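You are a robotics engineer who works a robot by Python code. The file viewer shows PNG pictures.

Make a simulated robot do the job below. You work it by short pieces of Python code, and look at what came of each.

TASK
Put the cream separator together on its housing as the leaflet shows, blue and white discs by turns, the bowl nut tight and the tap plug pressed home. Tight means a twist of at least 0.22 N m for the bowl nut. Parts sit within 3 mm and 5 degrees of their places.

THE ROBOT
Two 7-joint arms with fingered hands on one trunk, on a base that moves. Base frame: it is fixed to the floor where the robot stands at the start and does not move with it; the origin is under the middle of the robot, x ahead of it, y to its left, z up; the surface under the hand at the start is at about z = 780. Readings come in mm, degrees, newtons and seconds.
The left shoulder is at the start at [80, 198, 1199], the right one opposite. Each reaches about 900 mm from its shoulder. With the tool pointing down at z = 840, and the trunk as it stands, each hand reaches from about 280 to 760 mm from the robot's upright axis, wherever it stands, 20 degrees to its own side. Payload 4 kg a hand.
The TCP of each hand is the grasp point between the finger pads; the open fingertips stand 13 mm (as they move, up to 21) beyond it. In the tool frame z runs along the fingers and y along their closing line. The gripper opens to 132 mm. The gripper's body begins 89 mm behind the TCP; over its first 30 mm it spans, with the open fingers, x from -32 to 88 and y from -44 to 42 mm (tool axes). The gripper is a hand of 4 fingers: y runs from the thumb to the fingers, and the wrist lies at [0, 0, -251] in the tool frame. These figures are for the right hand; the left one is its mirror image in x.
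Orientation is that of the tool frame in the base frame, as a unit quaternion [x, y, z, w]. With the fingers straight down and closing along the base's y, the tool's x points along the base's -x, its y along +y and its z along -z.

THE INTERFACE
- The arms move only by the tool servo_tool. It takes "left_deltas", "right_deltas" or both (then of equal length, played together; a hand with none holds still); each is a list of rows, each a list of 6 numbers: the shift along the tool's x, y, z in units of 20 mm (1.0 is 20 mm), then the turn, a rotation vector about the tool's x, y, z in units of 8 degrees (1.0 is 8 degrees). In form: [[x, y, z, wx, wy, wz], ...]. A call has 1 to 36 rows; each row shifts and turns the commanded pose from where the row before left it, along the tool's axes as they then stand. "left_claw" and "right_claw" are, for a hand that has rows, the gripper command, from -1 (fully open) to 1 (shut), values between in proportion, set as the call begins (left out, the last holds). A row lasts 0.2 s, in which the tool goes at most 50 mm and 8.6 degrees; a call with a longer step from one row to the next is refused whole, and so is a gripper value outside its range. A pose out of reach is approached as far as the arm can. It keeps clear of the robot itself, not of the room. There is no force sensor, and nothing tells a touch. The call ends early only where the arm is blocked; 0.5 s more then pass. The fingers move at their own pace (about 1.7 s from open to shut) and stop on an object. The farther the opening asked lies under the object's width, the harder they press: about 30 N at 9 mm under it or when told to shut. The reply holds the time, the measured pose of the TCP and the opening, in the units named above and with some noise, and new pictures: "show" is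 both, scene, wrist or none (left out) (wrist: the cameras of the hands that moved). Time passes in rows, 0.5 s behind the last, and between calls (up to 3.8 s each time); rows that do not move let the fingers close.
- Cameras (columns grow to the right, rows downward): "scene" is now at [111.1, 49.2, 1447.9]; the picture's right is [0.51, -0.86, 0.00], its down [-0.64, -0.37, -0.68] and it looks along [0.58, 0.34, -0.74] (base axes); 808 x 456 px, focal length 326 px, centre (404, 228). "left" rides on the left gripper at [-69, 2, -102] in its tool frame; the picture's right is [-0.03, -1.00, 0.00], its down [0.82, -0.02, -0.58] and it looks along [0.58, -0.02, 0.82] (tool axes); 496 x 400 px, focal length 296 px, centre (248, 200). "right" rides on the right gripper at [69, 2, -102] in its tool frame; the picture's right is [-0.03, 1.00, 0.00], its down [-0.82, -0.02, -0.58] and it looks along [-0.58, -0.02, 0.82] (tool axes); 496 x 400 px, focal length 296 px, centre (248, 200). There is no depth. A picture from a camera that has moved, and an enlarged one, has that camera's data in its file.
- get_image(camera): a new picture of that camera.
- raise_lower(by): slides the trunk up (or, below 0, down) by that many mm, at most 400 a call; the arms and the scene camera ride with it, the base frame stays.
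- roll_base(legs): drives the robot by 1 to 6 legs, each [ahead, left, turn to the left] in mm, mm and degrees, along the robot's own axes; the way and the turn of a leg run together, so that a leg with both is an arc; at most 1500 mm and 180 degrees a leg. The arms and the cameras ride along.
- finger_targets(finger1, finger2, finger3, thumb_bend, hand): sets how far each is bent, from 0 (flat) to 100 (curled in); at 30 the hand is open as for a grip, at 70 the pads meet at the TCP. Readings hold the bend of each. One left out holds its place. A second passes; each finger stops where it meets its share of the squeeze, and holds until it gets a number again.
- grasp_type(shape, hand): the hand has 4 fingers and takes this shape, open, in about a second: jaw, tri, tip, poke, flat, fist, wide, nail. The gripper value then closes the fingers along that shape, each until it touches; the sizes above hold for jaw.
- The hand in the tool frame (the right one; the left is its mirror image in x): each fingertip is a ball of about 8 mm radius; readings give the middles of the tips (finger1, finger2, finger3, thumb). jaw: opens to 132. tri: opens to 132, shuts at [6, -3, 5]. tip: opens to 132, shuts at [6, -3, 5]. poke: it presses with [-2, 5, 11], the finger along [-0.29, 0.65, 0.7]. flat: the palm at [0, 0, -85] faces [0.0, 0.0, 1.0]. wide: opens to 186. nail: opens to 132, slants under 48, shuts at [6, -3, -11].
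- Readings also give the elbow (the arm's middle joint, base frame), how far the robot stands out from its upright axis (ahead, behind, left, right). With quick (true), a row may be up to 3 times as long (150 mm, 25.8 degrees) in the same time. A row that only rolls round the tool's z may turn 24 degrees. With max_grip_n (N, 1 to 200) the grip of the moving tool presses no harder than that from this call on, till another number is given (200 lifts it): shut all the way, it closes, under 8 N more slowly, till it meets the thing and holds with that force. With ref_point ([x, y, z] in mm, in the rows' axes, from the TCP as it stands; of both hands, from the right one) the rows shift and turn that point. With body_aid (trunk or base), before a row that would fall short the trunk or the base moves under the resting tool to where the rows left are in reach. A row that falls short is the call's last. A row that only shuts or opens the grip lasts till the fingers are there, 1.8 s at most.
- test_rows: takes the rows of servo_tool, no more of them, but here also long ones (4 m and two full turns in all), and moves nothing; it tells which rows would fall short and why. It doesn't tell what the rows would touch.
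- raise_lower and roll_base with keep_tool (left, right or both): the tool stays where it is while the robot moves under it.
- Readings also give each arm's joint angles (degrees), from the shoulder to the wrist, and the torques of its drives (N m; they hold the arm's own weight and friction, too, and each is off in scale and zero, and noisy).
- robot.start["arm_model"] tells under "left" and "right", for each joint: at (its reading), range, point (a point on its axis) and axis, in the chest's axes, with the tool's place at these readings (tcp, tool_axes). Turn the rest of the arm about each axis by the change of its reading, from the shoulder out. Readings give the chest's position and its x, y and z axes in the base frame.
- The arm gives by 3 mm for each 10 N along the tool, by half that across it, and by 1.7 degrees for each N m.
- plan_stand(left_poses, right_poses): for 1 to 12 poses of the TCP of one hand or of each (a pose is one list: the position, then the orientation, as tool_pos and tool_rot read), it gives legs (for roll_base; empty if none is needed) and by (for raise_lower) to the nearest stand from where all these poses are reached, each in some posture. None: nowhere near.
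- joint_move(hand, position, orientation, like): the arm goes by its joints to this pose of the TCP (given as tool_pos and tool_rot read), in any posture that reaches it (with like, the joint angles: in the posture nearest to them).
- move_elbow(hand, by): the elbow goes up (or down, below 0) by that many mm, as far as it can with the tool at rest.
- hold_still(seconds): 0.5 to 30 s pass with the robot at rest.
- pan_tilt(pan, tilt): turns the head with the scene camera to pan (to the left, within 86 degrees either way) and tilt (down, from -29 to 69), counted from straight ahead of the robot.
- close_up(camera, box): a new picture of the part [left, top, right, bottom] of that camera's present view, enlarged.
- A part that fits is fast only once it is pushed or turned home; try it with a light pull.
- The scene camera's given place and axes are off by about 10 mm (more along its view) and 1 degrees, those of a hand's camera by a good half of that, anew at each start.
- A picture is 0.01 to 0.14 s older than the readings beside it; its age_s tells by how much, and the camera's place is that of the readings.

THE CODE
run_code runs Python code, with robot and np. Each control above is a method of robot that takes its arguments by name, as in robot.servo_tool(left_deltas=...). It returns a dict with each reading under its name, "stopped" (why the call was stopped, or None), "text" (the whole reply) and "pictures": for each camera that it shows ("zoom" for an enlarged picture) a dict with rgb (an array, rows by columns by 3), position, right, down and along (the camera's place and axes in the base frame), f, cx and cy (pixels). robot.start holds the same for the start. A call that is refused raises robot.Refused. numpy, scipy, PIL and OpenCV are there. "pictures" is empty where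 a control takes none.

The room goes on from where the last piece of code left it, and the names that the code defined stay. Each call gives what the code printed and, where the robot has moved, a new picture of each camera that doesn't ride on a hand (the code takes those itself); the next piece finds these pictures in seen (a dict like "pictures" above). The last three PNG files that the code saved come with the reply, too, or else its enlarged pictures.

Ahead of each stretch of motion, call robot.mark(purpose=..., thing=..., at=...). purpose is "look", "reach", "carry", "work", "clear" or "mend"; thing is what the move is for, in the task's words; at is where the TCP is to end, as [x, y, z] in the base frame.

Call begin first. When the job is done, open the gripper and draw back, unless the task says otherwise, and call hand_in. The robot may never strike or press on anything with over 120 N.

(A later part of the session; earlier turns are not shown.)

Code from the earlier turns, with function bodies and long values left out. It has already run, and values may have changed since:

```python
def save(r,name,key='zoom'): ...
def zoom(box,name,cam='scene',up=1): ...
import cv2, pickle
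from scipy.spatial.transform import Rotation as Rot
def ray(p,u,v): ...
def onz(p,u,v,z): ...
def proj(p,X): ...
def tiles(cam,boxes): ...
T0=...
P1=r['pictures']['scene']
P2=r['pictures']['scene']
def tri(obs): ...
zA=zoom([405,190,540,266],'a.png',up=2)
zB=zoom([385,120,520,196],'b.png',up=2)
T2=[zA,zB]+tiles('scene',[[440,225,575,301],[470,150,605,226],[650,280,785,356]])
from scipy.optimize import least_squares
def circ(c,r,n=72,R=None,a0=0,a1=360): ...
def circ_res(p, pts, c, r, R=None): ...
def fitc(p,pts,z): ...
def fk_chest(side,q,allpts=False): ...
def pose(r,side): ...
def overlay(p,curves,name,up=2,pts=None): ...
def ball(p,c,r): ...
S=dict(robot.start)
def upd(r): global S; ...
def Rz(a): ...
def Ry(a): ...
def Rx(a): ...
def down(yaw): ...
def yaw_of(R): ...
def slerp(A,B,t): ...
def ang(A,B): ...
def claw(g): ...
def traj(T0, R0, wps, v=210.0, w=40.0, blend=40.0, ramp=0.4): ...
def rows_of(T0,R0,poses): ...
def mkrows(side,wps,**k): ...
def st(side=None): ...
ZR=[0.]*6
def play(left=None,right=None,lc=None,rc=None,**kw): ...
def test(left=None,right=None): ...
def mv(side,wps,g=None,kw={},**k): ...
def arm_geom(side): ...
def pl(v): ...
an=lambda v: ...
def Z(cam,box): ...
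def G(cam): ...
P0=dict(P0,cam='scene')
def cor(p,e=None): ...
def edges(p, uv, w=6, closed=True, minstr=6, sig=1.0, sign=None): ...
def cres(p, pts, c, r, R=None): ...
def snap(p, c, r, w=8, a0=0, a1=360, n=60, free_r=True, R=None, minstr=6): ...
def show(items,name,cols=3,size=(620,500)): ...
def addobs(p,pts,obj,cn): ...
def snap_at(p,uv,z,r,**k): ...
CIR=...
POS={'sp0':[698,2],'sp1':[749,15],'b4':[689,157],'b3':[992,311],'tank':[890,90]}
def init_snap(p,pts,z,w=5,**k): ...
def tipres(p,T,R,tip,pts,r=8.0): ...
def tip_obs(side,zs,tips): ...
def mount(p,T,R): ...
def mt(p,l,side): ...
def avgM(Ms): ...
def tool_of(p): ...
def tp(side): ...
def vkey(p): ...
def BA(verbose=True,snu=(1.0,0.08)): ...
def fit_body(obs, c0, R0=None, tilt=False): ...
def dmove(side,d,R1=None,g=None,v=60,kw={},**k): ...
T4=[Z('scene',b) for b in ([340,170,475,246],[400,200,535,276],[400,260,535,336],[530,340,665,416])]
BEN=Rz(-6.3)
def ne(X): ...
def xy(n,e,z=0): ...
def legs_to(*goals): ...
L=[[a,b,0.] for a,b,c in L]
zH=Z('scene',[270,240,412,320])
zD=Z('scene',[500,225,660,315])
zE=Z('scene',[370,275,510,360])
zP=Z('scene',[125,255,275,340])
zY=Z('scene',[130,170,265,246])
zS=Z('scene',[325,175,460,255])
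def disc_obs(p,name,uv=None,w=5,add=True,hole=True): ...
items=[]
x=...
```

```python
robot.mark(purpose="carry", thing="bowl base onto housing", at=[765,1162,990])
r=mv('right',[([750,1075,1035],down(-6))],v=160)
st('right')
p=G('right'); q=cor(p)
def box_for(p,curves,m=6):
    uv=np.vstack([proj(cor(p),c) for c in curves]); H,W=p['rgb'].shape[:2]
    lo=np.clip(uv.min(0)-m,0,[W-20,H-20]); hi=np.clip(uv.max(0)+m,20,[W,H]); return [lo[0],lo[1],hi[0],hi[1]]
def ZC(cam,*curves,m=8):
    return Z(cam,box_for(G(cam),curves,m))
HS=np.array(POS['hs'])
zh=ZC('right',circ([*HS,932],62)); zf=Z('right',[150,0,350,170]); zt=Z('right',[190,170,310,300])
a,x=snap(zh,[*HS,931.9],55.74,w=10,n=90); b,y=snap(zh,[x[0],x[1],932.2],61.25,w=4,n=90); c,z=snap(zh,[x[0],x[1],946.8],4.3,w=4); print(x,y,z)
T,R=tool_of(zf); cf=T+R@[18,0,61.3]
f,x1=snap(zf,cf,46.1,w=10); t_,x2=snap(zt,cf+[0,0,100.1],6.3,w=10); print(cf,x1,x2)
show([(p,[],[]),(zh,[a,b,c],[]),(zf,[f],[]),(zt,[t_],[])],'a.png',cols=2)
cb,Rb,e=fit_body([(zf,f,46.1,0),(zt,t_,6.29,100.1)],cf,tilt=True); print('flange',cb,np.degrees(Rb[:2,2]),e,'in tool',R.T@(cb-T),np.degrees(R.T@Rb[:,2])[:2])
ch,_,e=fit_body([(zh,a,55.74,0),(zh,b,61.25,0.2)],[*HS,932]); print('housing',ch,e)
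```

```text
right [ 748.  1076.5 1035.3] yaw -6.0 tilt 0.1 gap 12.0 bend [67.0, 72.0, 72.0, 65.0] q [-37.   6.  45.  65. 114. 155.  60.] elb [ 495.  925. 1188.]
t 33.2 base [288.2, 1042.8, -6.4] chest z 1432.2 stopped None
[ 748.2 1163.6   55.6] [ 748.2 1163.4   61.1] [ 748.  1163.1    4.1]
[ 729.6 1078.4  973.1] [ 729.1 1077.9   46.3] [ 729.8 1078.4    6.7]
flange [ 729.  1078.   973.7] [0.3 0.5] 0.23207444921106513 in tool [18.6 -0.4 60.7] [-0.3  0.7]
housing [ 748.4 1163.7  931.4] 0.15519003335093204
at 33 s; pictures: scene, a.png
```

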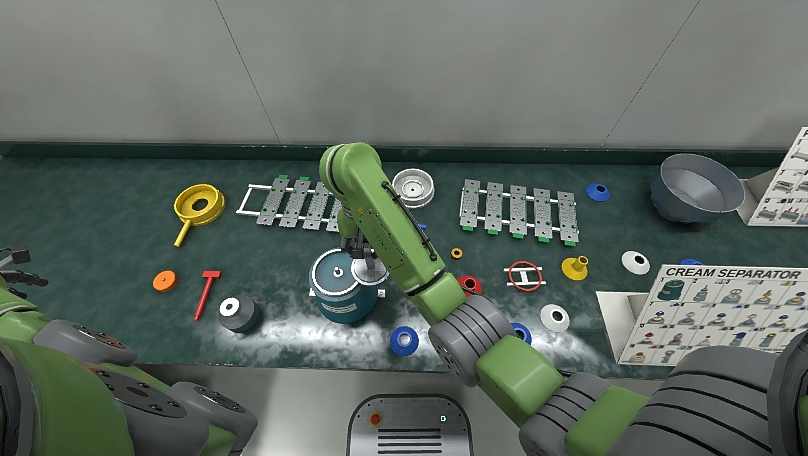

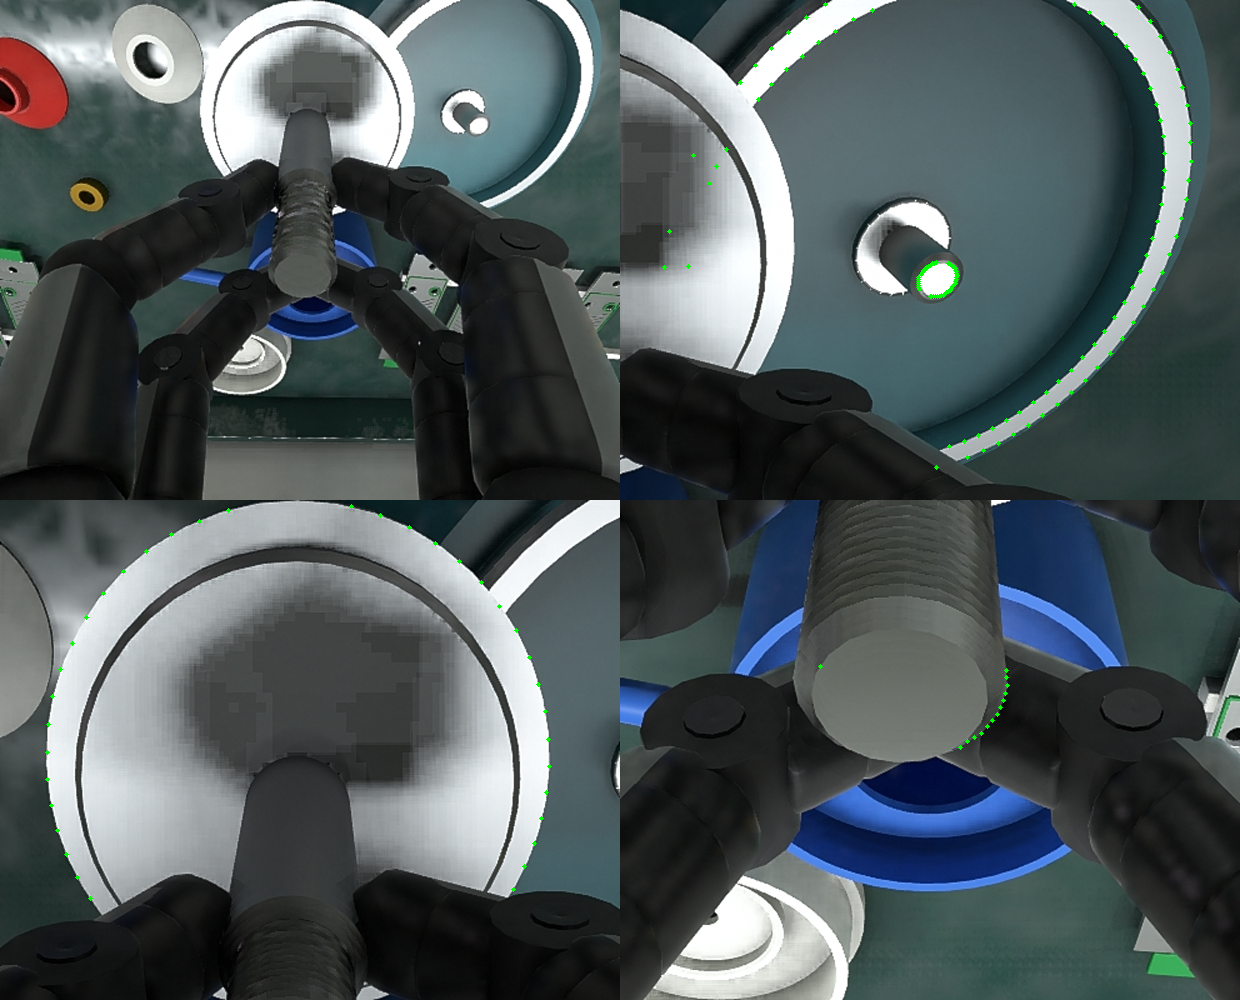

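```python
addobs(zh,a,'hs','h_in'); addobs(zh,b,'hs','h_out'); addobs(zh,c,'hs','h_top')
t_,x2=snap_at(zt,(224,156),cf[2]+100.7,6.3,w=5,minstr=3)
cb,Rb,e=fit_body([(zf,f,46.1,0),(zt,t_,6.29,100.1)],cf,tilt=True); print('flange',cb,np.degrees(Rb[:2,2]),e,'in tool',R.T@(cb-T),np.degrees(R.T@Rb[:,2])[:2])
zRing=Z('scene',[480,240,615,316]); zW3=Z('scene',[490,285,625,361]); zN=Z('scene',[380,160,560,300]); zB3=Z('scene',[570,165,745,285])
zw1r=ZC('right',circ([*POS['w1'],782],40))
held_sp=(R.T@(cb-T),R.T@Rb)
def carry_pose(held,Tcam,Rcam,goal,Rgoal):
    # tool pose (in camera-derived frame) that puts held body at goal
    Rt=Rgoal@held[1].T; return goal-Rt@held[0],Rt
def level(Rb):
    z=Rb[:,2]; ax=np.cross(z,[0,0,1.]); return Rot.from_rotvec(ax).as_matrix()
def goto_rel(side,T,R,T1,R1,pre=[],v=120,g=None,kw={},**k):
    # move by the difference between camera-derived poses
    Ts,Rs=pose(S,side); wps=[(Ts+np.array(w[0])-T,None if w[1] is None else w[1]@R.T@Rs,*w[2:]) for w in pre]+[(Ts+T1-T,R1@R.T@Rs,v)]
    return mv(side,wps,g=g,kw=kw,**k)
T1,R1=carry_pose(held_sp,T,R,np.array([ch[0],ch[1],960]),level(Rb)@Rb)
r=goto_rel('right',T,R,T1,R1,pre=[(T1+[0,0,10],R1,120)],v=60,blend=10)
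st('right'); print(T1,tp('right')[0])
p=G('right'); zs_=ZC('scene',circ([*HS,932],75),circ([*HS,1060],20))
show([(p,[],[circ([*HS,932],61.25),circ([*HS,920],73)]),(zs_,[],[circ([*HS,932],61.25),circ([*HS,960],46.1)])],'a.png',size=(992,800))
```

```text
flange [ 729.  1077.9  973.7] [ 0.7 -0.3] 0.19867388730663513 in tool [18.6 -0.6 60.7] [-0.9 -0. ]
right [ 767.5 1161.1 1022.2] yaw -6.0 tilt 0.8 gap 12.0 bend [67.0, 72.0, 72.0, 65.0] q [-44.  26.  25.  59. 124. 142.  78.] elb [ 526.  974. 1205.]
t 35.0 base [288.1, 1042.8, -6.4] chest z 1432.2 stopped None
[ 766.  1162.4 1020.9] [ 766.6 1160.7 1020.2]
at 35 s; pictures: scene, a.png
```

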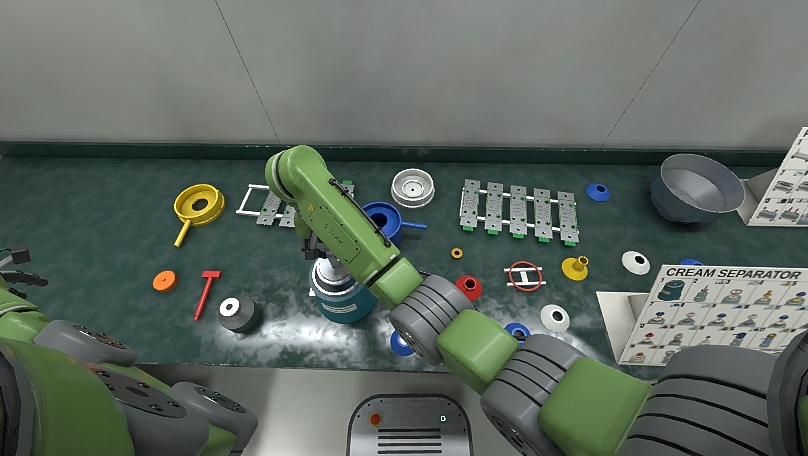

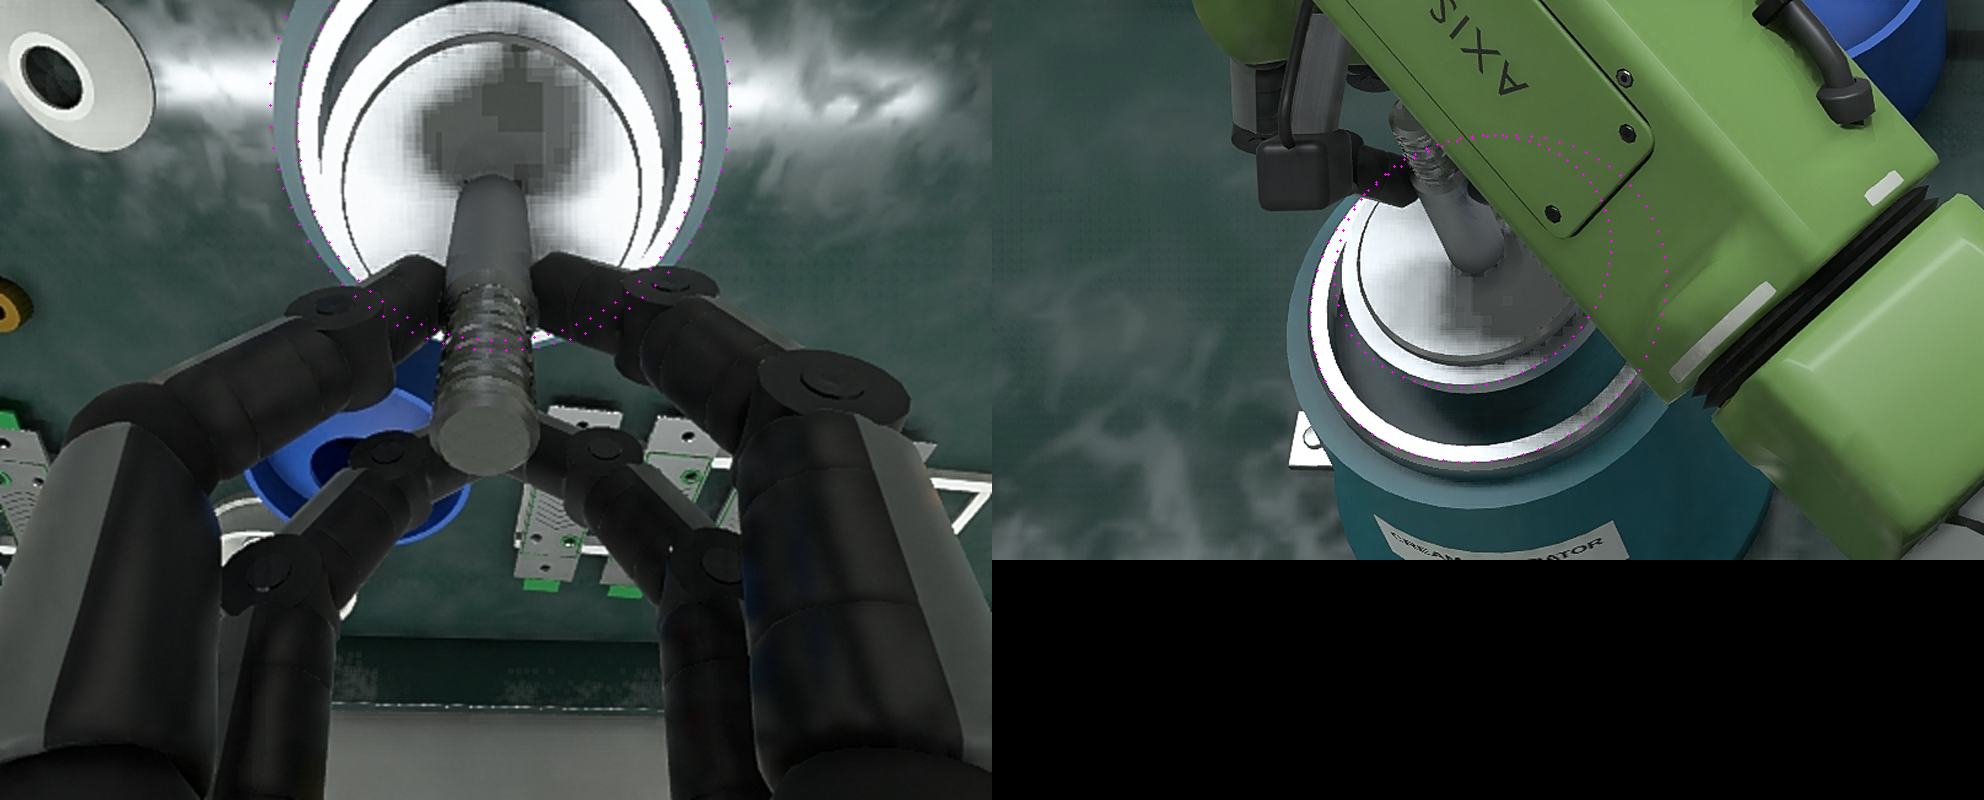

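```python
def fit_snap(ps,c0,circles,R0=None,tilt=False,ws=(8,4,2.5),fixz=False,minstr=6,n=90):
    # circles: [(r,h[,a0,a1])]; ps: picture(s) of one view
    ps=ps if isinstance(ps,list) else [ps]; c=np.array(c0,float); R=np.eye(3) if R0 is None else R0
    for w in ws:
        obs=[]
        for p in ps:
            q=cor(p)
            for ci in circles:
                a0,a1=(ci[2],ci[3]) if len(ci)>2 else (0,360)
                pts=edges(q,proj(q,circ(c+R[:,2]*ci[1],ci[0],n,R,a0,a1)),w,closed=a1-a0>=360,minstr=minstr)
                if len(pts)>2: obs.append((p,pts,ci[0],ci[1]))
        if fixz:
            qs=[cor(o[0]) for o in obs]
            s=least_squares(lambda x:np.concatenate([cres(q,o[1],np.r_[x,c[2]]+R[:,2]*o[3],o[2],R) for q,o in zip(qs,obs)]),c[:2],loss='cauchy',f_scale=0.7); c=np.r_[s.x,c[2]]; e=float(np.median(np.abs(s.fun)))
        else: c,R,e=fit_body(obs,c,R,tilt)
    good=[(o[0],o[1][np.abs(cres(cor(o[0]),o[1],c+R[:,2]*o[3],o[2],R))<1.2],o[2],o[3]) for o in obs]
    return c,R,e,good
zh=Z('right',[125,0,375,200]); T,R=tool_of(zh)
ch2,_,e,g1=fit_snap(zh,[*HS,931.6],[(55.74,0),(61.25,0.2)],ws=(5,3,2)); print(ch2,e)
ch3,_,e,g1=fit_snap(zh,[*HS,931.6],[(55.74,0),(61.25,0.2)],ws=(5,3,2),fixz=True); print(ch3,e)
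cb,_,e,g2=fit_snap(zh,T+R@held_sp[0],[(46.1,0)],ws=(4,2)); print(cb,e,T+R@held_sp[0])
c1,_,e,g3=fit_snap(zs_,[*HS,932],[(55.74,0),(61.25,0.2)],ws=(6,3,2),fixz=True); c2,_,e2,g4=fit_snap(zs_,[*HS,cb[2]+0.4],[(46.1,0)],ws=(6,3,2),fixz=True); print('scene',c1,c2,e,e2)
show([(zh,[g[1] for g in g1+g2],[]),(zs_,[g[1] for g in g3+g4],[])],'a.png',size=(992,800))
```

```text
[ 748.2 1163.8  931.9] 0.1410542686585128
[ 748.1 1163.8  931.6] 0.25986650851408677
[ 748.8 1161.7  959.2] 0.14106698012203878 [ 748.7 1161.7  959.3]
scene [ 747.6 1163.5  932. ] [ 748.5 1161.4  959.6] 0.11197624962426576 0.16351104293565447
at 35 s; pictures: a.png
```

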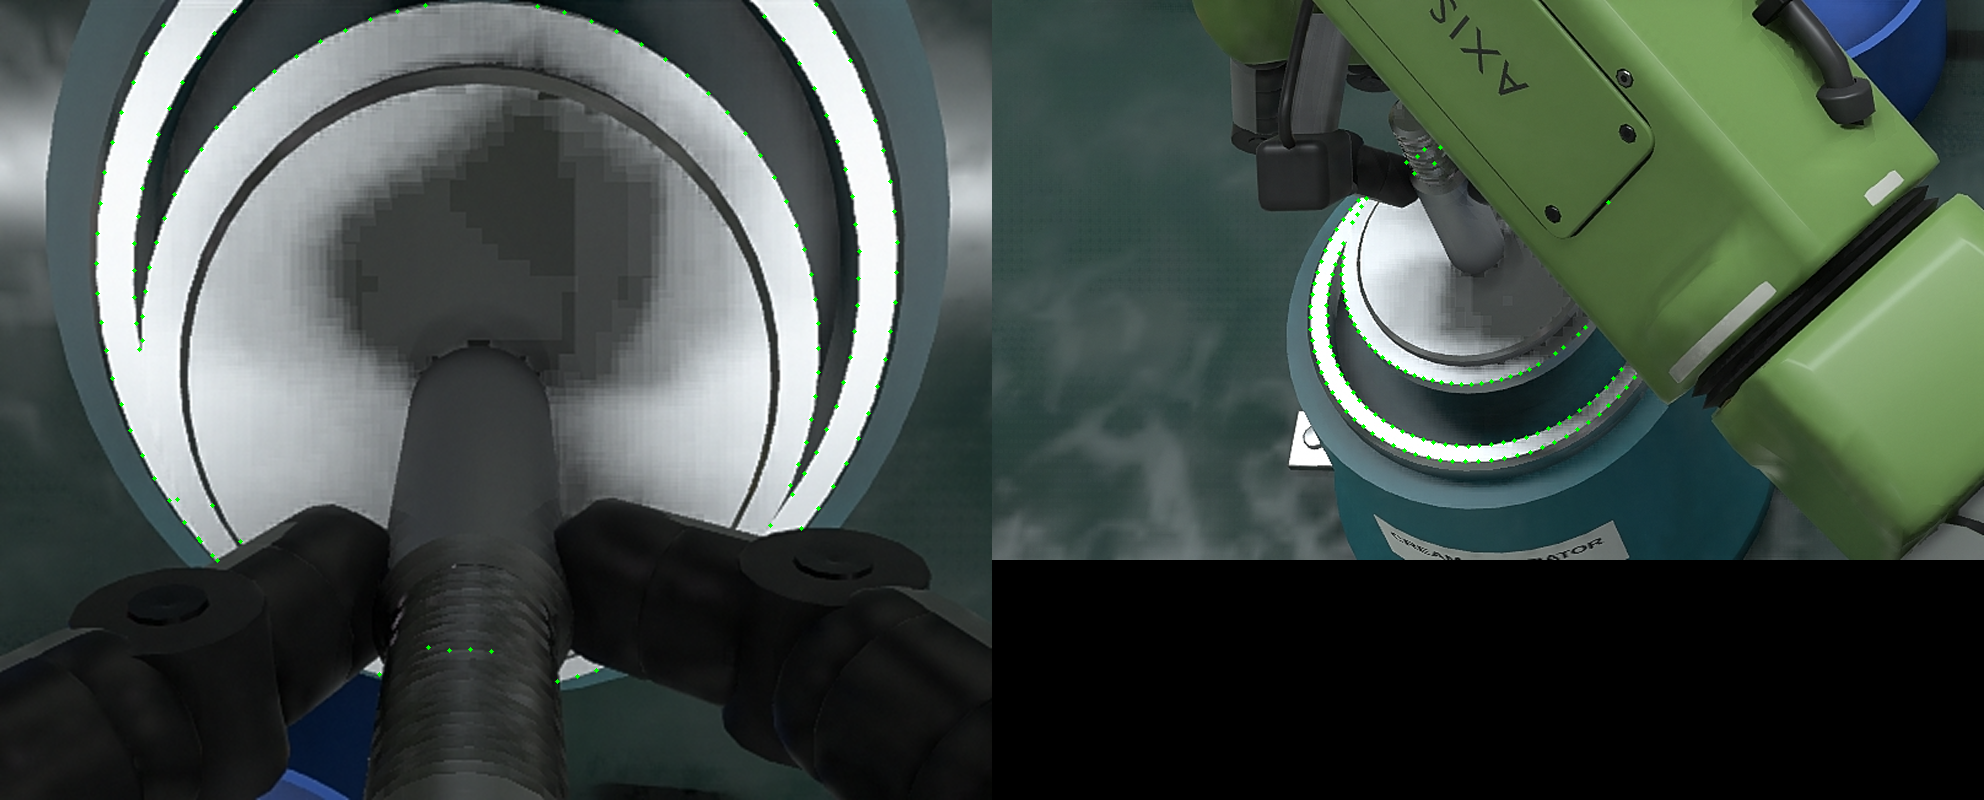

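```python
def axis_z(p,uv,xy_):
    o,d=ray(cor(p),*uv); t=((np.array(xy_)-o[:2])@d[:2])/(d[:2]@d[:2]); return o+t*d
print('collar',axis_z(zH,(755/2,333/2),c1[:2]),axis_z(zH,(733/2,282/2),c1[:2]))
robot.mark(purpose="carry", thing="bowl base onto housing shaft", at=[766,1163,990])
Ts,Rs=pose(S,'right'); d=np.array([-0.7,2.1,0])
r=mv('right',[(Ts+d+[0,0,-3],Rs,15),(Ts+d+[0,0,-14],Rs,20)],blend=0.1)
def chk_spindle():
    zh=Z('right',[100,0,400,200]); T,R=tool_of(zh)
    ch,_,e1,g1=fit_snap(zh,[*HS,931.6],[(55.74,0),(61.25,0.2)],ws=(5,3,2))
    cb,_,e,g2=fit_snap(zh,T+R@held_sp[0],[(46.1,0)],ws=(6,3,2)); print('housing',ch,'flange',cb,'slip',cb-(T+R@held_sp[0]),round(e1,2),round(e,2),S['right_fingertips'],S['right_joint torques'])
    return zh,g1+g2
st('right'); zh,g=chk_spindle()
```

```text
collar [ 747.6 1163.5  921.6] [ 747.7 1163.2  946.7]
right [ 767.5 1163.8 1007.5] yaw -6.0 tilt 0.8 gap 12.0 bend [67.0, 72.0, 72.0, 65.0] q [-44.  27.  22.  59. 127. 138.  81.] elb [ 523.  976. 1200.]
t 37.2 base [288.2, 1042.8, -6.4] chest z 1432.2 stopped None
housing [ 748.4 1163.6  932. ] flange [ 748.6 1163.9  946. ] slip [ 0.4 -0.7  0.1] 0.12 0.23 [[18.2, 12.7, 4.1], [-18.0, 4.7, 2.7], [-18.2, -4.8, 3.3], [18.5, -15.4, 3.8]] [-2.08, 22.36, 19.56, 8.54, 0.18, 0.29, -0.19]
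at 37 s; pictures: scene, 138_zoom.png
```

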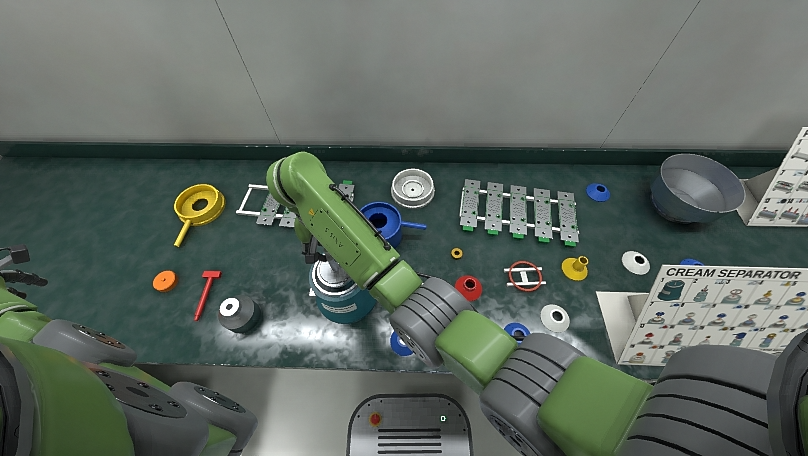

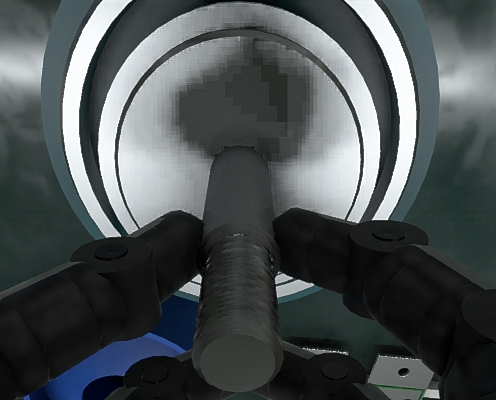

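```python
r=dmove('right',[0,-0.5,-20.5],v=30)
st('right'); zh,g=chk_spindle()
```

```text
right [ 767.7 1162.9  990.9] yaw -6.0 tilt 0.6 gap 12.2 bend [68.0, 72.0, 72.0, 65.0] q [-44.  27.  20.  59. 130. 134.  84.] elb [ 522.  979. 1194.]
t 38.8 base [288.1, 1042.7, -6.4] chest z 1431.8 stopped None
housing [ 749.5 1164.9  932. ] flange [ 749.9 1164.9  929.8] slip [ 0.3 -0.8  0.6] 0.12 0.28 [[18.2, 12.7, 4.1], [-18.0, 4.7, 2.7], [-18.2, -4.8, 3.3], [18.5, -15.4, 3.8]] [-2.13, 19.07, 14.47, 6.8, 0.15, 0.09, -0.16]
at 39 s; pictures: scene, 141_zoom.png
```

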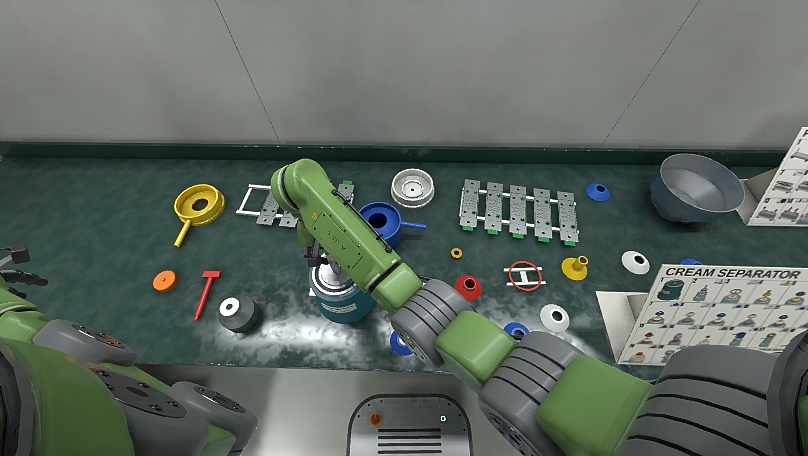

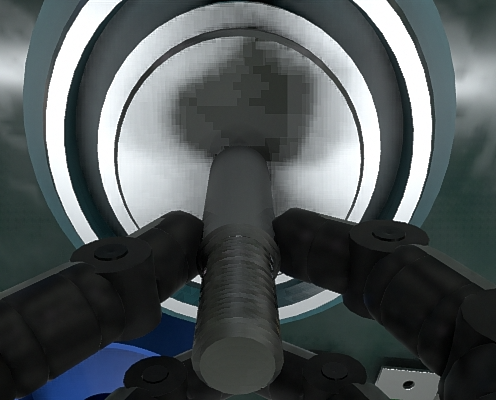

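```python
def crop(p,box,k=4):
    x0,y0,x1,y1=[int(b) for b in box]; q=dict(p); q['rgb']=cv2.resize(p['rgb'][y0:y1,x0:x1],None,fx=k,fy=k,interpolation=cv2.INTER_CUBIC); q['f']=p['f']*k; q['cx']=(p['cx']-x0)*k; q['cy']=(p['cy']-y0)*k; return q
c4,_,e,g=fit_snap(T0[4],[701,0,786.4],[(46.1,0)],ws=(3,2),fixz=True); print(c4,e)
pa=crop(T0[4],[240,170,500,400],4); pb=crop(zs_,[250,150,520,380],4)
show([(pa,[],[circ(c4+[0,0,h],46.1,120) for h in (0,-8)]),(pb,[],[circ(c2+[0,0,h],46.1,120) for h in (0,-8)])],'a.png',size=(1000,900))
```

```text
[700.4   0.  786.4] 0.13432459413266587
at 39 s; pictures: a.png
```

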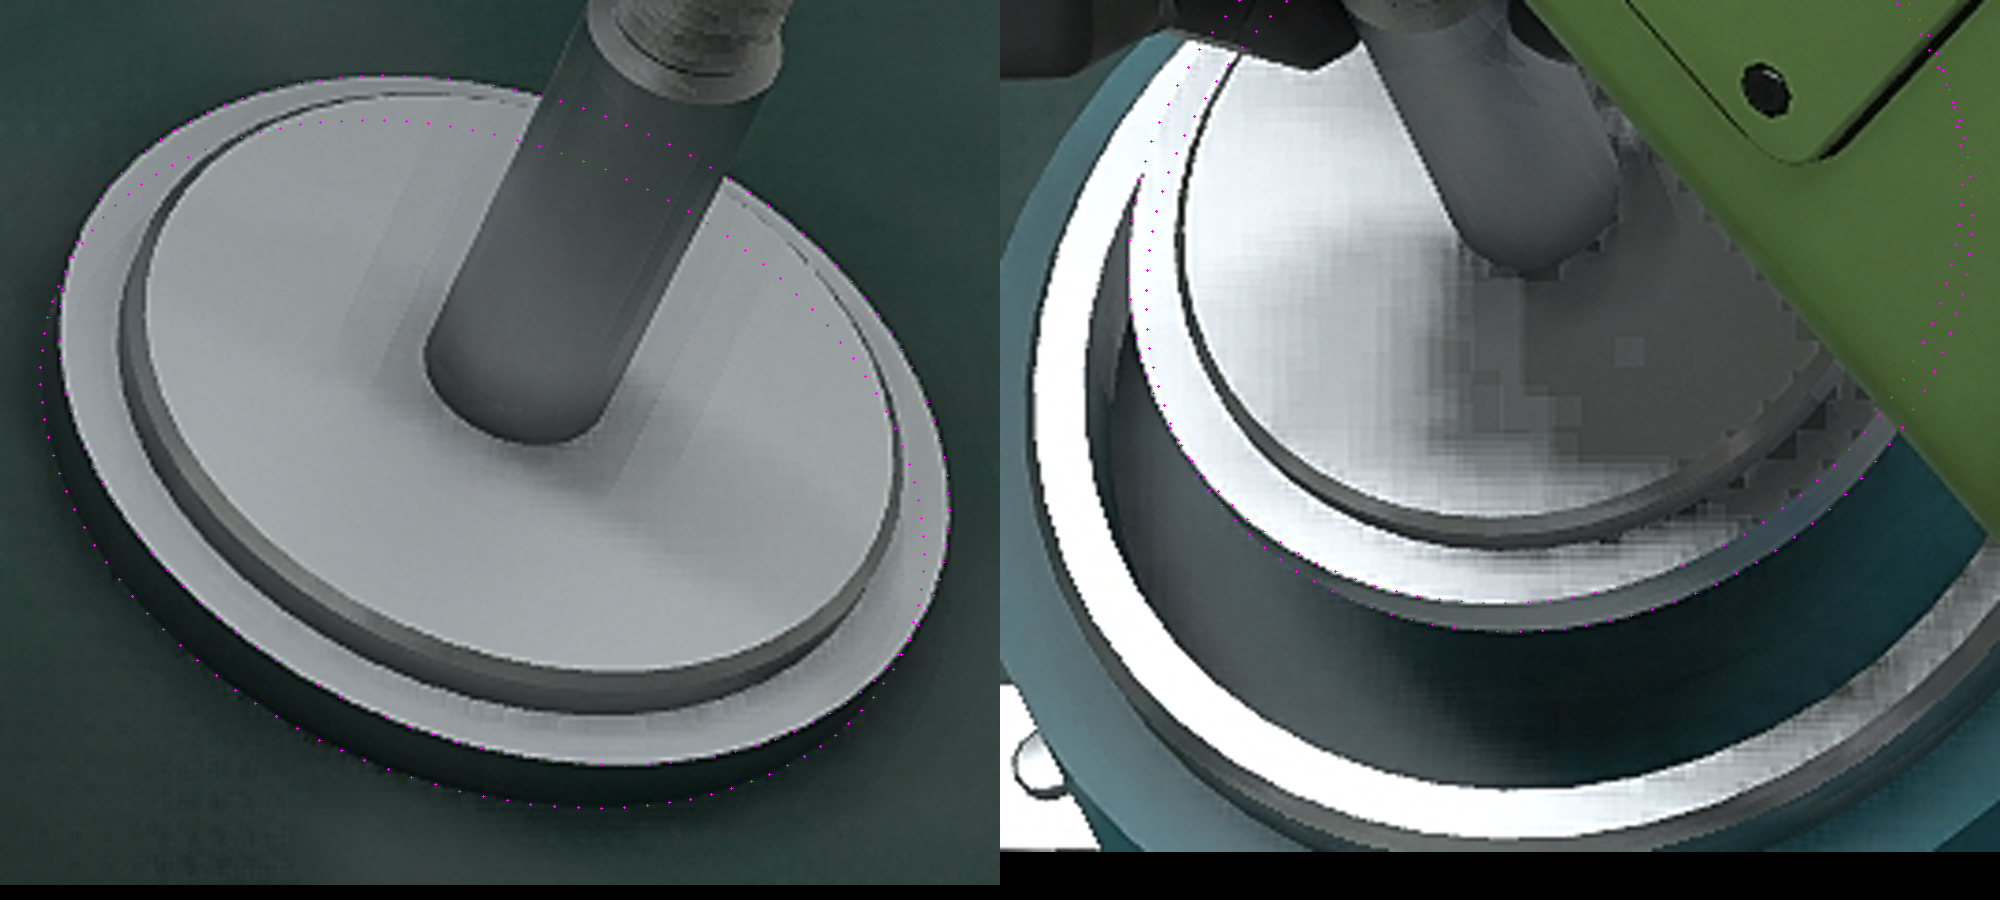

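```python
show([(zRing,[],[])],'a.png',size=(1616,912))
show([(T2[2],[],[]),(zN,[],[])],'b.png',size=(808,456))
```

```text
at 39 s; pictures: a.png, b.png
```

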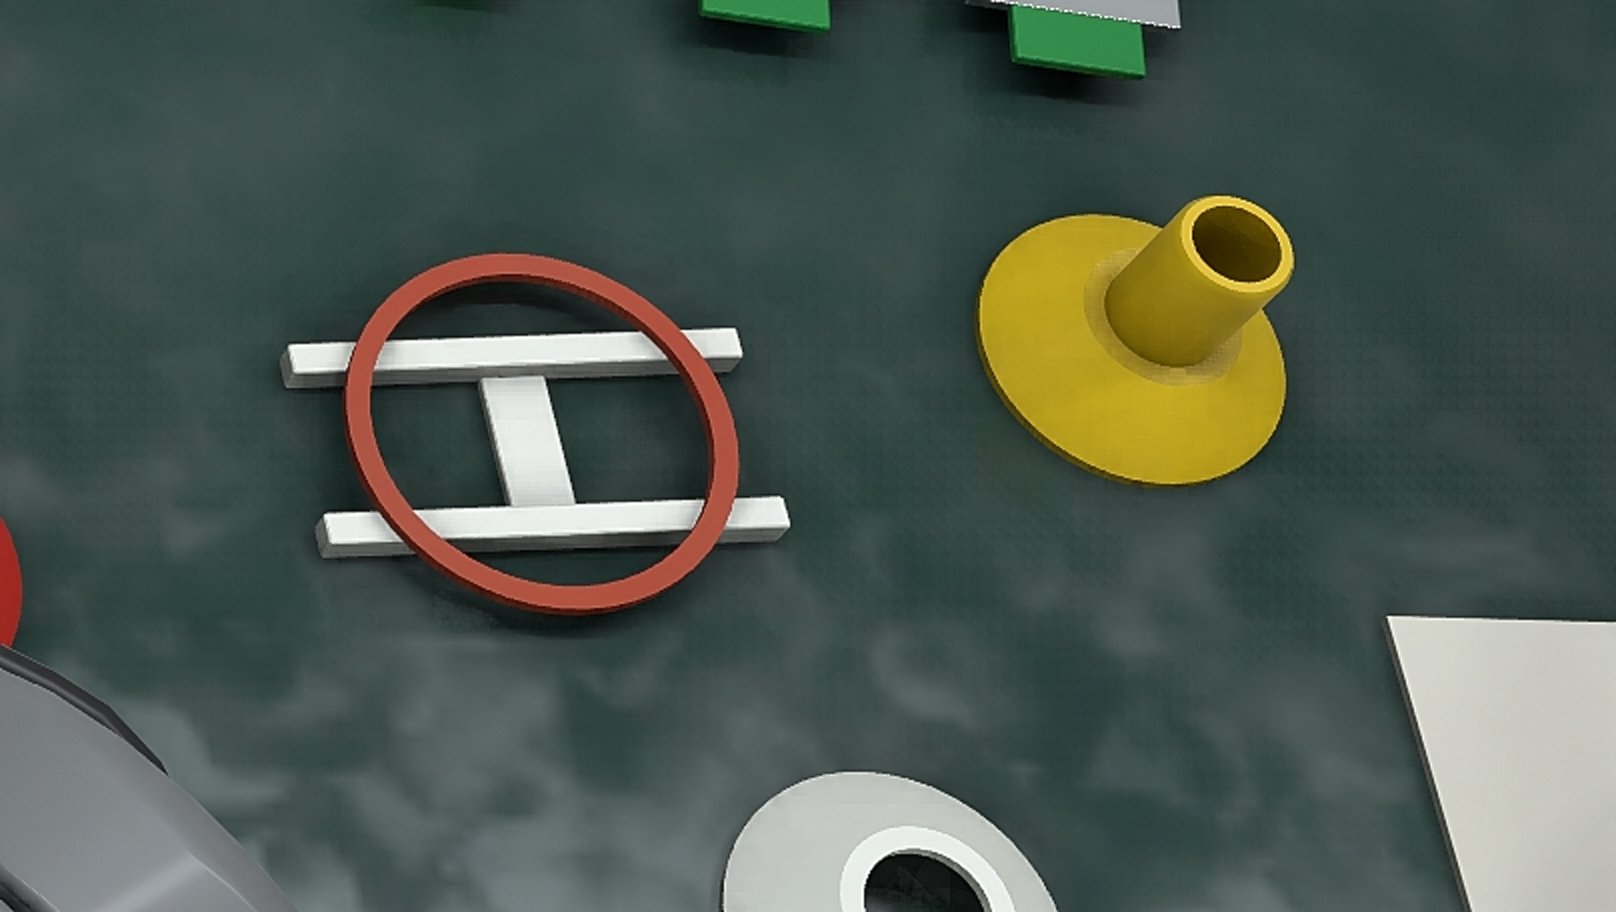

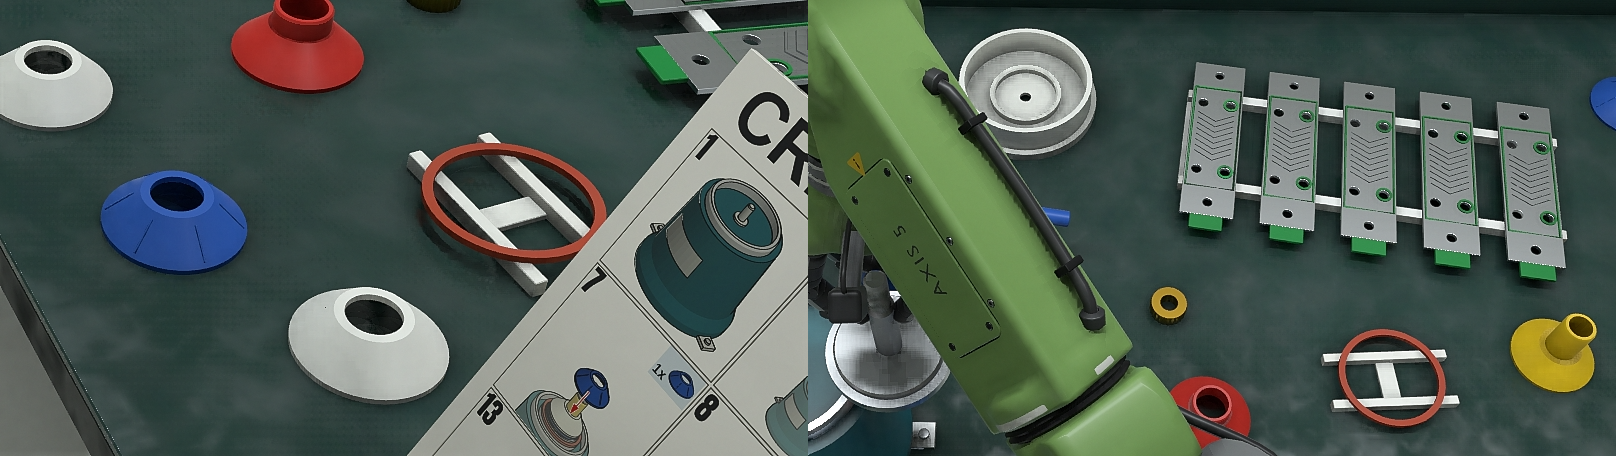

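```python
for z in (788,791,794):
    print(z,fitc(cor(zRing),np.array([(347,400),(505,253),(738,460),(580,609),(650,305),(420,540)])/2,z),fitc(cor(zRing),np.array([(371,405),(510,275),(714,455),(580,587),(430,525)])/2,z))
    print('   ',fitc(cor(T2[2]),[(423,183),(497,143),(606,208),(530,257),(570,166)],z))
print('bars',[onz(cor(zRing),u/2,v/2,787) for u,v in ((290,357),(738,340),(325,526),(785,509))])
print(tri([(cor(zRing),289/2,344/2),(cor(T2[2]),489,134)]),tri([(cor(zRing),326/2,539/2),(cor(T2[2]),407,155)]))
x,e=fitc(cor(zRing),np.array([(980,315),(1090,214),(1286,380),(1160,483),(1030,420)])/2,781); print('dist rim',x,e)
t=axis_z(zRing,(1236/2,243/2),x[:2]); print(t,fitc(cor(zRing),np.array([(1192,232),(1228,205),(1282,255),(1245,281)])/2,t[2]),fitc(cor(zRing),np.array([(1181,230),(1224,196),(1294,258),(1250,293)])/2,t[2]-1))
print(axis_z(zRing,(1165/2,315/2),x[:2]))
POS['dist']=list(x[:2])
items=[]; disc_obs(zW3,'w3',proj(cor(zW3),[606,603,800]),w=12); disc_obs(T2[2],'w3',(375,314)); disc_obs(T2[2],'b2',(177,194))
# boss on the base
for z in (792,794): print(z,fitc(cor(T0[4]),np.array([(146,310),(620,670),(895,460),(400,97),(320,560)])/(1000/1040*4)+[240,170],z))
```

```text
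788 (array([734.1, 649.5,  45.9]), np.float64(0.7949175457349824)) (array([733.8, 649.6,  40.4]), np.float64(0.3012544290933903))
    (array([737.8, 656.9,  46. ]), np.float64(0.3354765287982673))
791 (array([733. , 650.8,  45.7]), np.float64(0.7922017381583046)) (array([732.7, 650.9,  40.3]), np.float64(0.3002252040482247))
    (array([734.9, 654.4,  45.8]), np.float64(0.33399944103643264))
794 (array([731.8, 652.1,  45.6]), np.float64(0.7894859306031989)) (array([731.5, 652.2,  40.1]), np.float64(0.2991959789829437))
    (array([732. , 651.9,  45.6]), np.float64(0.3325223530776569))
bars [array([759.7, 704.2, 787. ]), array([750.5, 594.8, 787. ]), array([716. , 708.2, 787. ]), array([706.6, 598.6, 787. ])]
(array([762.1, 704.2, 788.6]), [array([-0.2,  0.6]), array([ 0.5, -0.2])]) (array([711.6, 709.6, 787.9]), [array([-0.4,  1.8]), array([ 1.5, -0.5])])
dist rim [739.3 496.9  36. ] 0.18573381345601803
[739.6 497.1 837.7] (array([739.6, 496.9,   9.9]), np.float64(0.0896847330805528)) (array([739.7, 496.3,  12.6]), np.float64(0.023539789564727798))
[739.2 496.9 799. ]
w3 [606.3 606.4  13.9] [606.4 606.3  38. ]
w3 [607.3 608.1  13.9] [607.4 608.2  38.1]
b2 [571.3 724.   13.8] [571.4 724.1  38. ]
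792 (array([701.5,  -0.4,  38.2]), np.float64(1.000845154166754))
794 (array([699.7,  -0.2,  38.1]), np.float64(0.9977972351398066))
at 39 s; pictures: none, as the robot has not moved
```

```python
robot.mark(purpose="clear", thing="bowl base", at=[767,1163,1060])
Ts,Rs=pose(S,'right')
r=play(right=[[0,0,-0.15,0,0,0],ZR],rc=claw(106))
robot.mark(purpose="reach", thing="rubber ring", at=[732,652,797])
Ts,Rs=pose(S,'right')
wps=[(Ts+[0,0,85],down(-6),160),([740,900,1040],down(40)),([731.8,652,900],down(85.2)),([731.8,652,835],down(85.2),130)]
rows=mkrows('right',wps,blend=35); test(right=rows)
```

```text
right 20 every row is in reach
right fingertips at the last pose, as now bent (base frame): [[714.0, 635.0, 832.0], [725.0, 670.0, 832.0], [743.0, 669.0, 832.0], [751.0, 632.0, 832.0]]
at 40 s; pictures: scene
```

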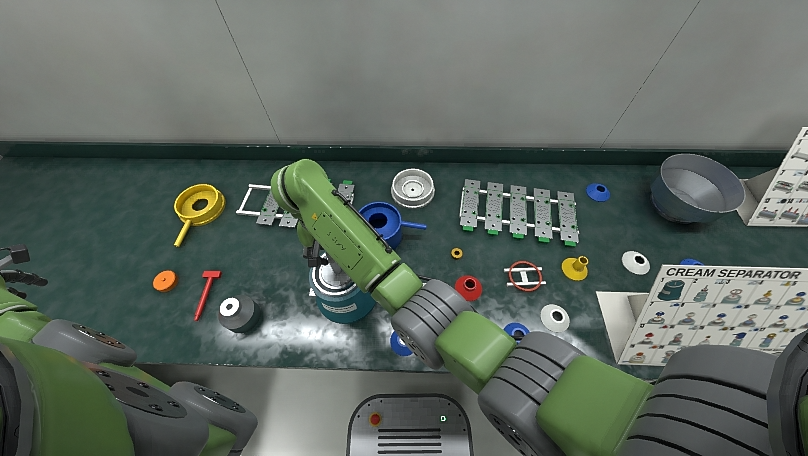

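```python
print(S['right_fingertips'],S['right_finger_gap'])
r=play(right=rows)
st('right'); print(S['right_fingertips'])
RG=np.array([731.8,652,794.])
zr=ZC('right',circ(RG,48)); T,R=tool_of(zr)
c,_,e,g=fit_snap(zr,RG,[(45.6,0,-10,180),(40.1,0,180,360)],ws=(10,4,2.5)); print(c,e,T,R.T@(c-T))
zs1=ZC('scene',circ([*HS,932],75),circ([*HS,1030],20))
show([(zr,[x[1] for x in g],[circ(c+[0,0,-4.5],45.6),circ(c+[0,0,-4.5],40.1)]),(zs1,[],[circ([*HS,929.6],46.1),circ([*HS,1029.7],6.3)])],'a.png',size=(992,800))
```

```text
[[18.8, 16.6, 4.1], [-18.3, 8.0, 3.5], [-17.3, -8.0, 4.2], [18.2, -17.6, 4.2]] 17.9
right [731.8 651.1 835.3] yaw 85.1 tilt 0.4 gap 105.4 bend [38.0, 38.0, 38.0, 38.0] q [ 20.  -4.  47.  39. 150.  98. -51.] elb [ 461.  781. 1167.]
t 45.2 base [288.1, 1042.8, -6.4] chest z 1433.4 stopped None
[[17.3, 60.6, 6.3], [-18.0, 60.7, 5.2], [-17.7, -60.7, 5.0], [17.6, -60.3, 5.3]]
[732.6 650.6 793.7] 0.1523491449100608 [731.3 649.5 834.5] [-1.3 -0.9 40.7]
at 45 s; pictures: scene, a.png
```

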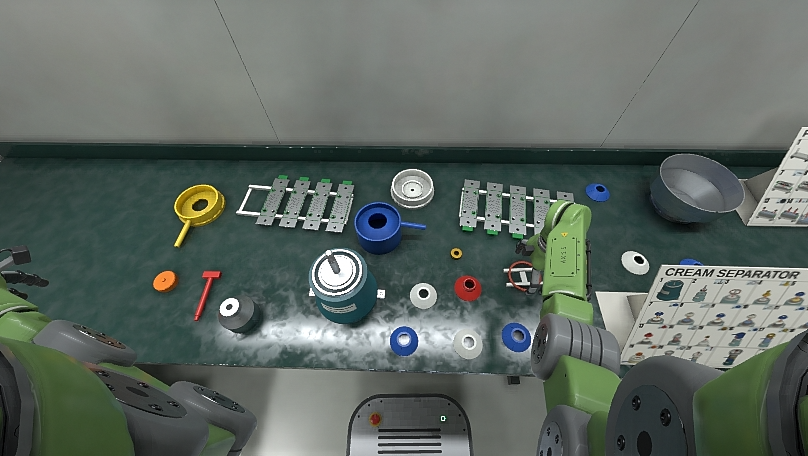

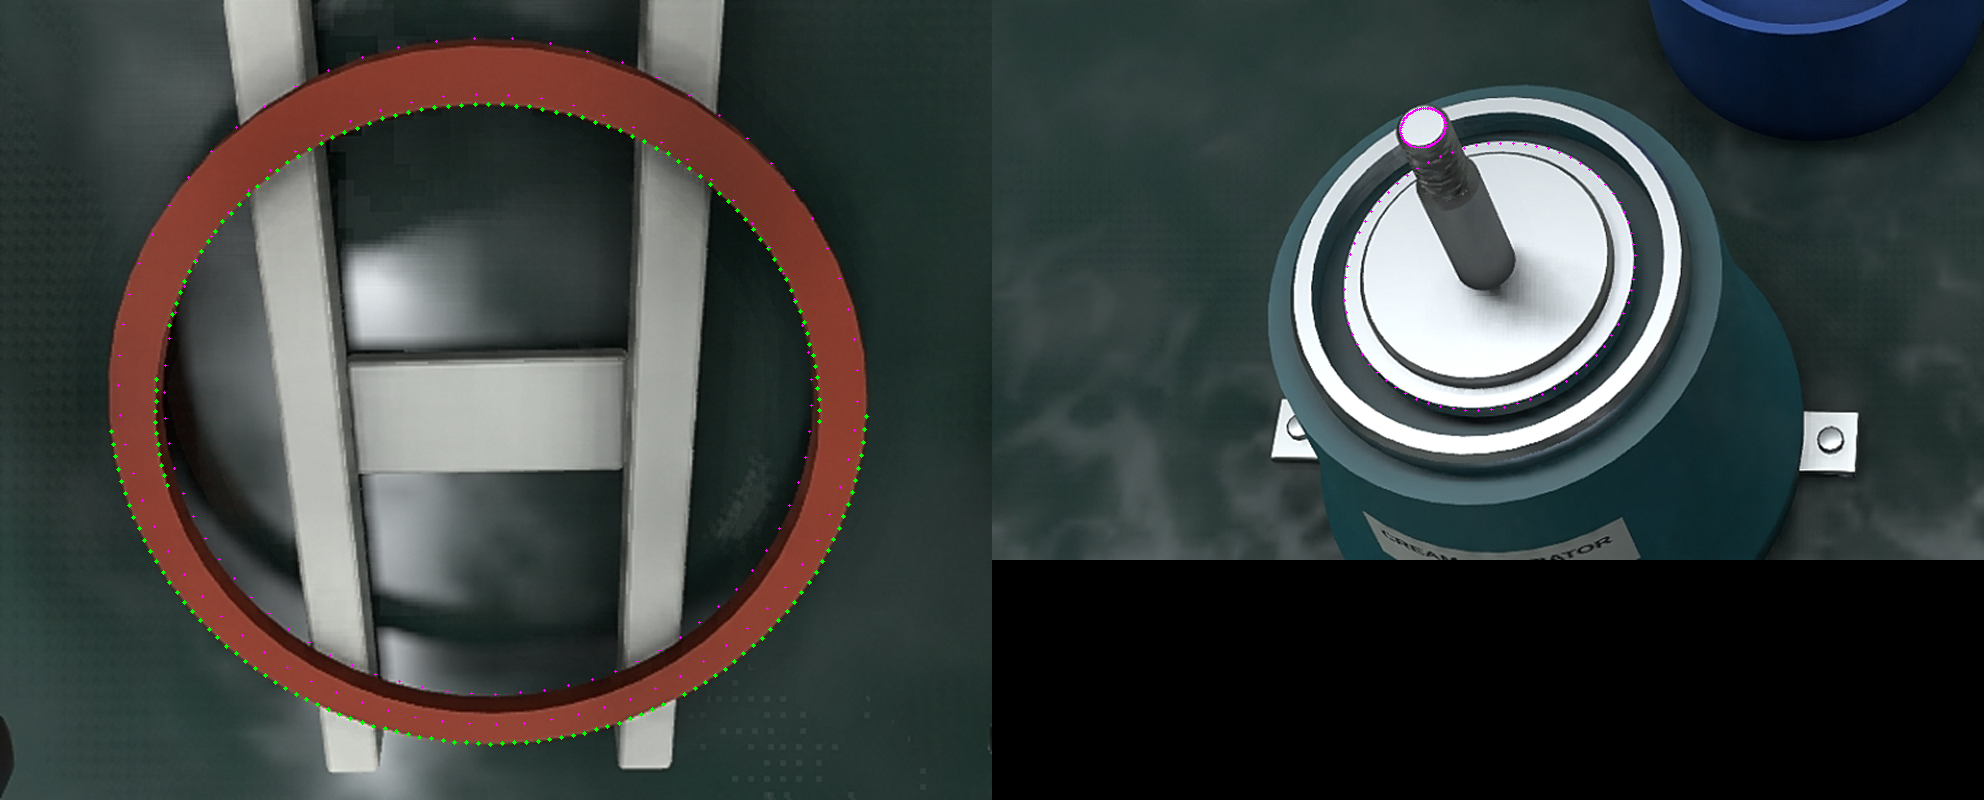

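```python
Ts,Rs=pose(S,'right'); T1=c+[0,0,-2+5.3]
r=goto_rel('right',T,R,T1,down(85.2),v=70,g=98)
T,R=tp('right'); print(T,T1)
zr=ZC('right',circ(RG,48)); c,_,e,g=fit_snap(zr,c,[(45.6,0,-10,180),(40.1,0,180,360)],ws=(6,4,2.5)); print(c,e,R.T@(c-T))
rel=R.T@(c-T)
if abs(rel[2]-3.3)<1.3 and np.abs(rel[:2]).max()<2:
    r=play(right=[ZR],rc=1.0,max_grip_n=8)
    st('right'); print(S['right_fingertips'])
p=G('right'); show([(p,[],[])],'a.png',size=(992,800))
```

```text
[735.1 652.2 797.2] [732.6 650.6 797. ]
[733.6 651.5 792.7] 0.12552727217687723 [0.8 1.4 4.5]
right [734.5 651.6 798.3] yaw 85.1 tilt 0.1 gap 80.8 bend [46.0, 46.0, 45.0, 45.0] q [ 20.   2.  39.  35. 153.  90. -48.] elb [ 474.  778. 1160.]
t 48.5 base [288.2, 1042.8, -6.4] chest z 1433.4 stopped None
[[17.9, 47.5, 5.0], [-17.7, 47.1, 5.3], [-17.9, -49.9, 5.4], [18.0, -50.0, 4.6]]
at 49 s; pictures: scene, a.png
```

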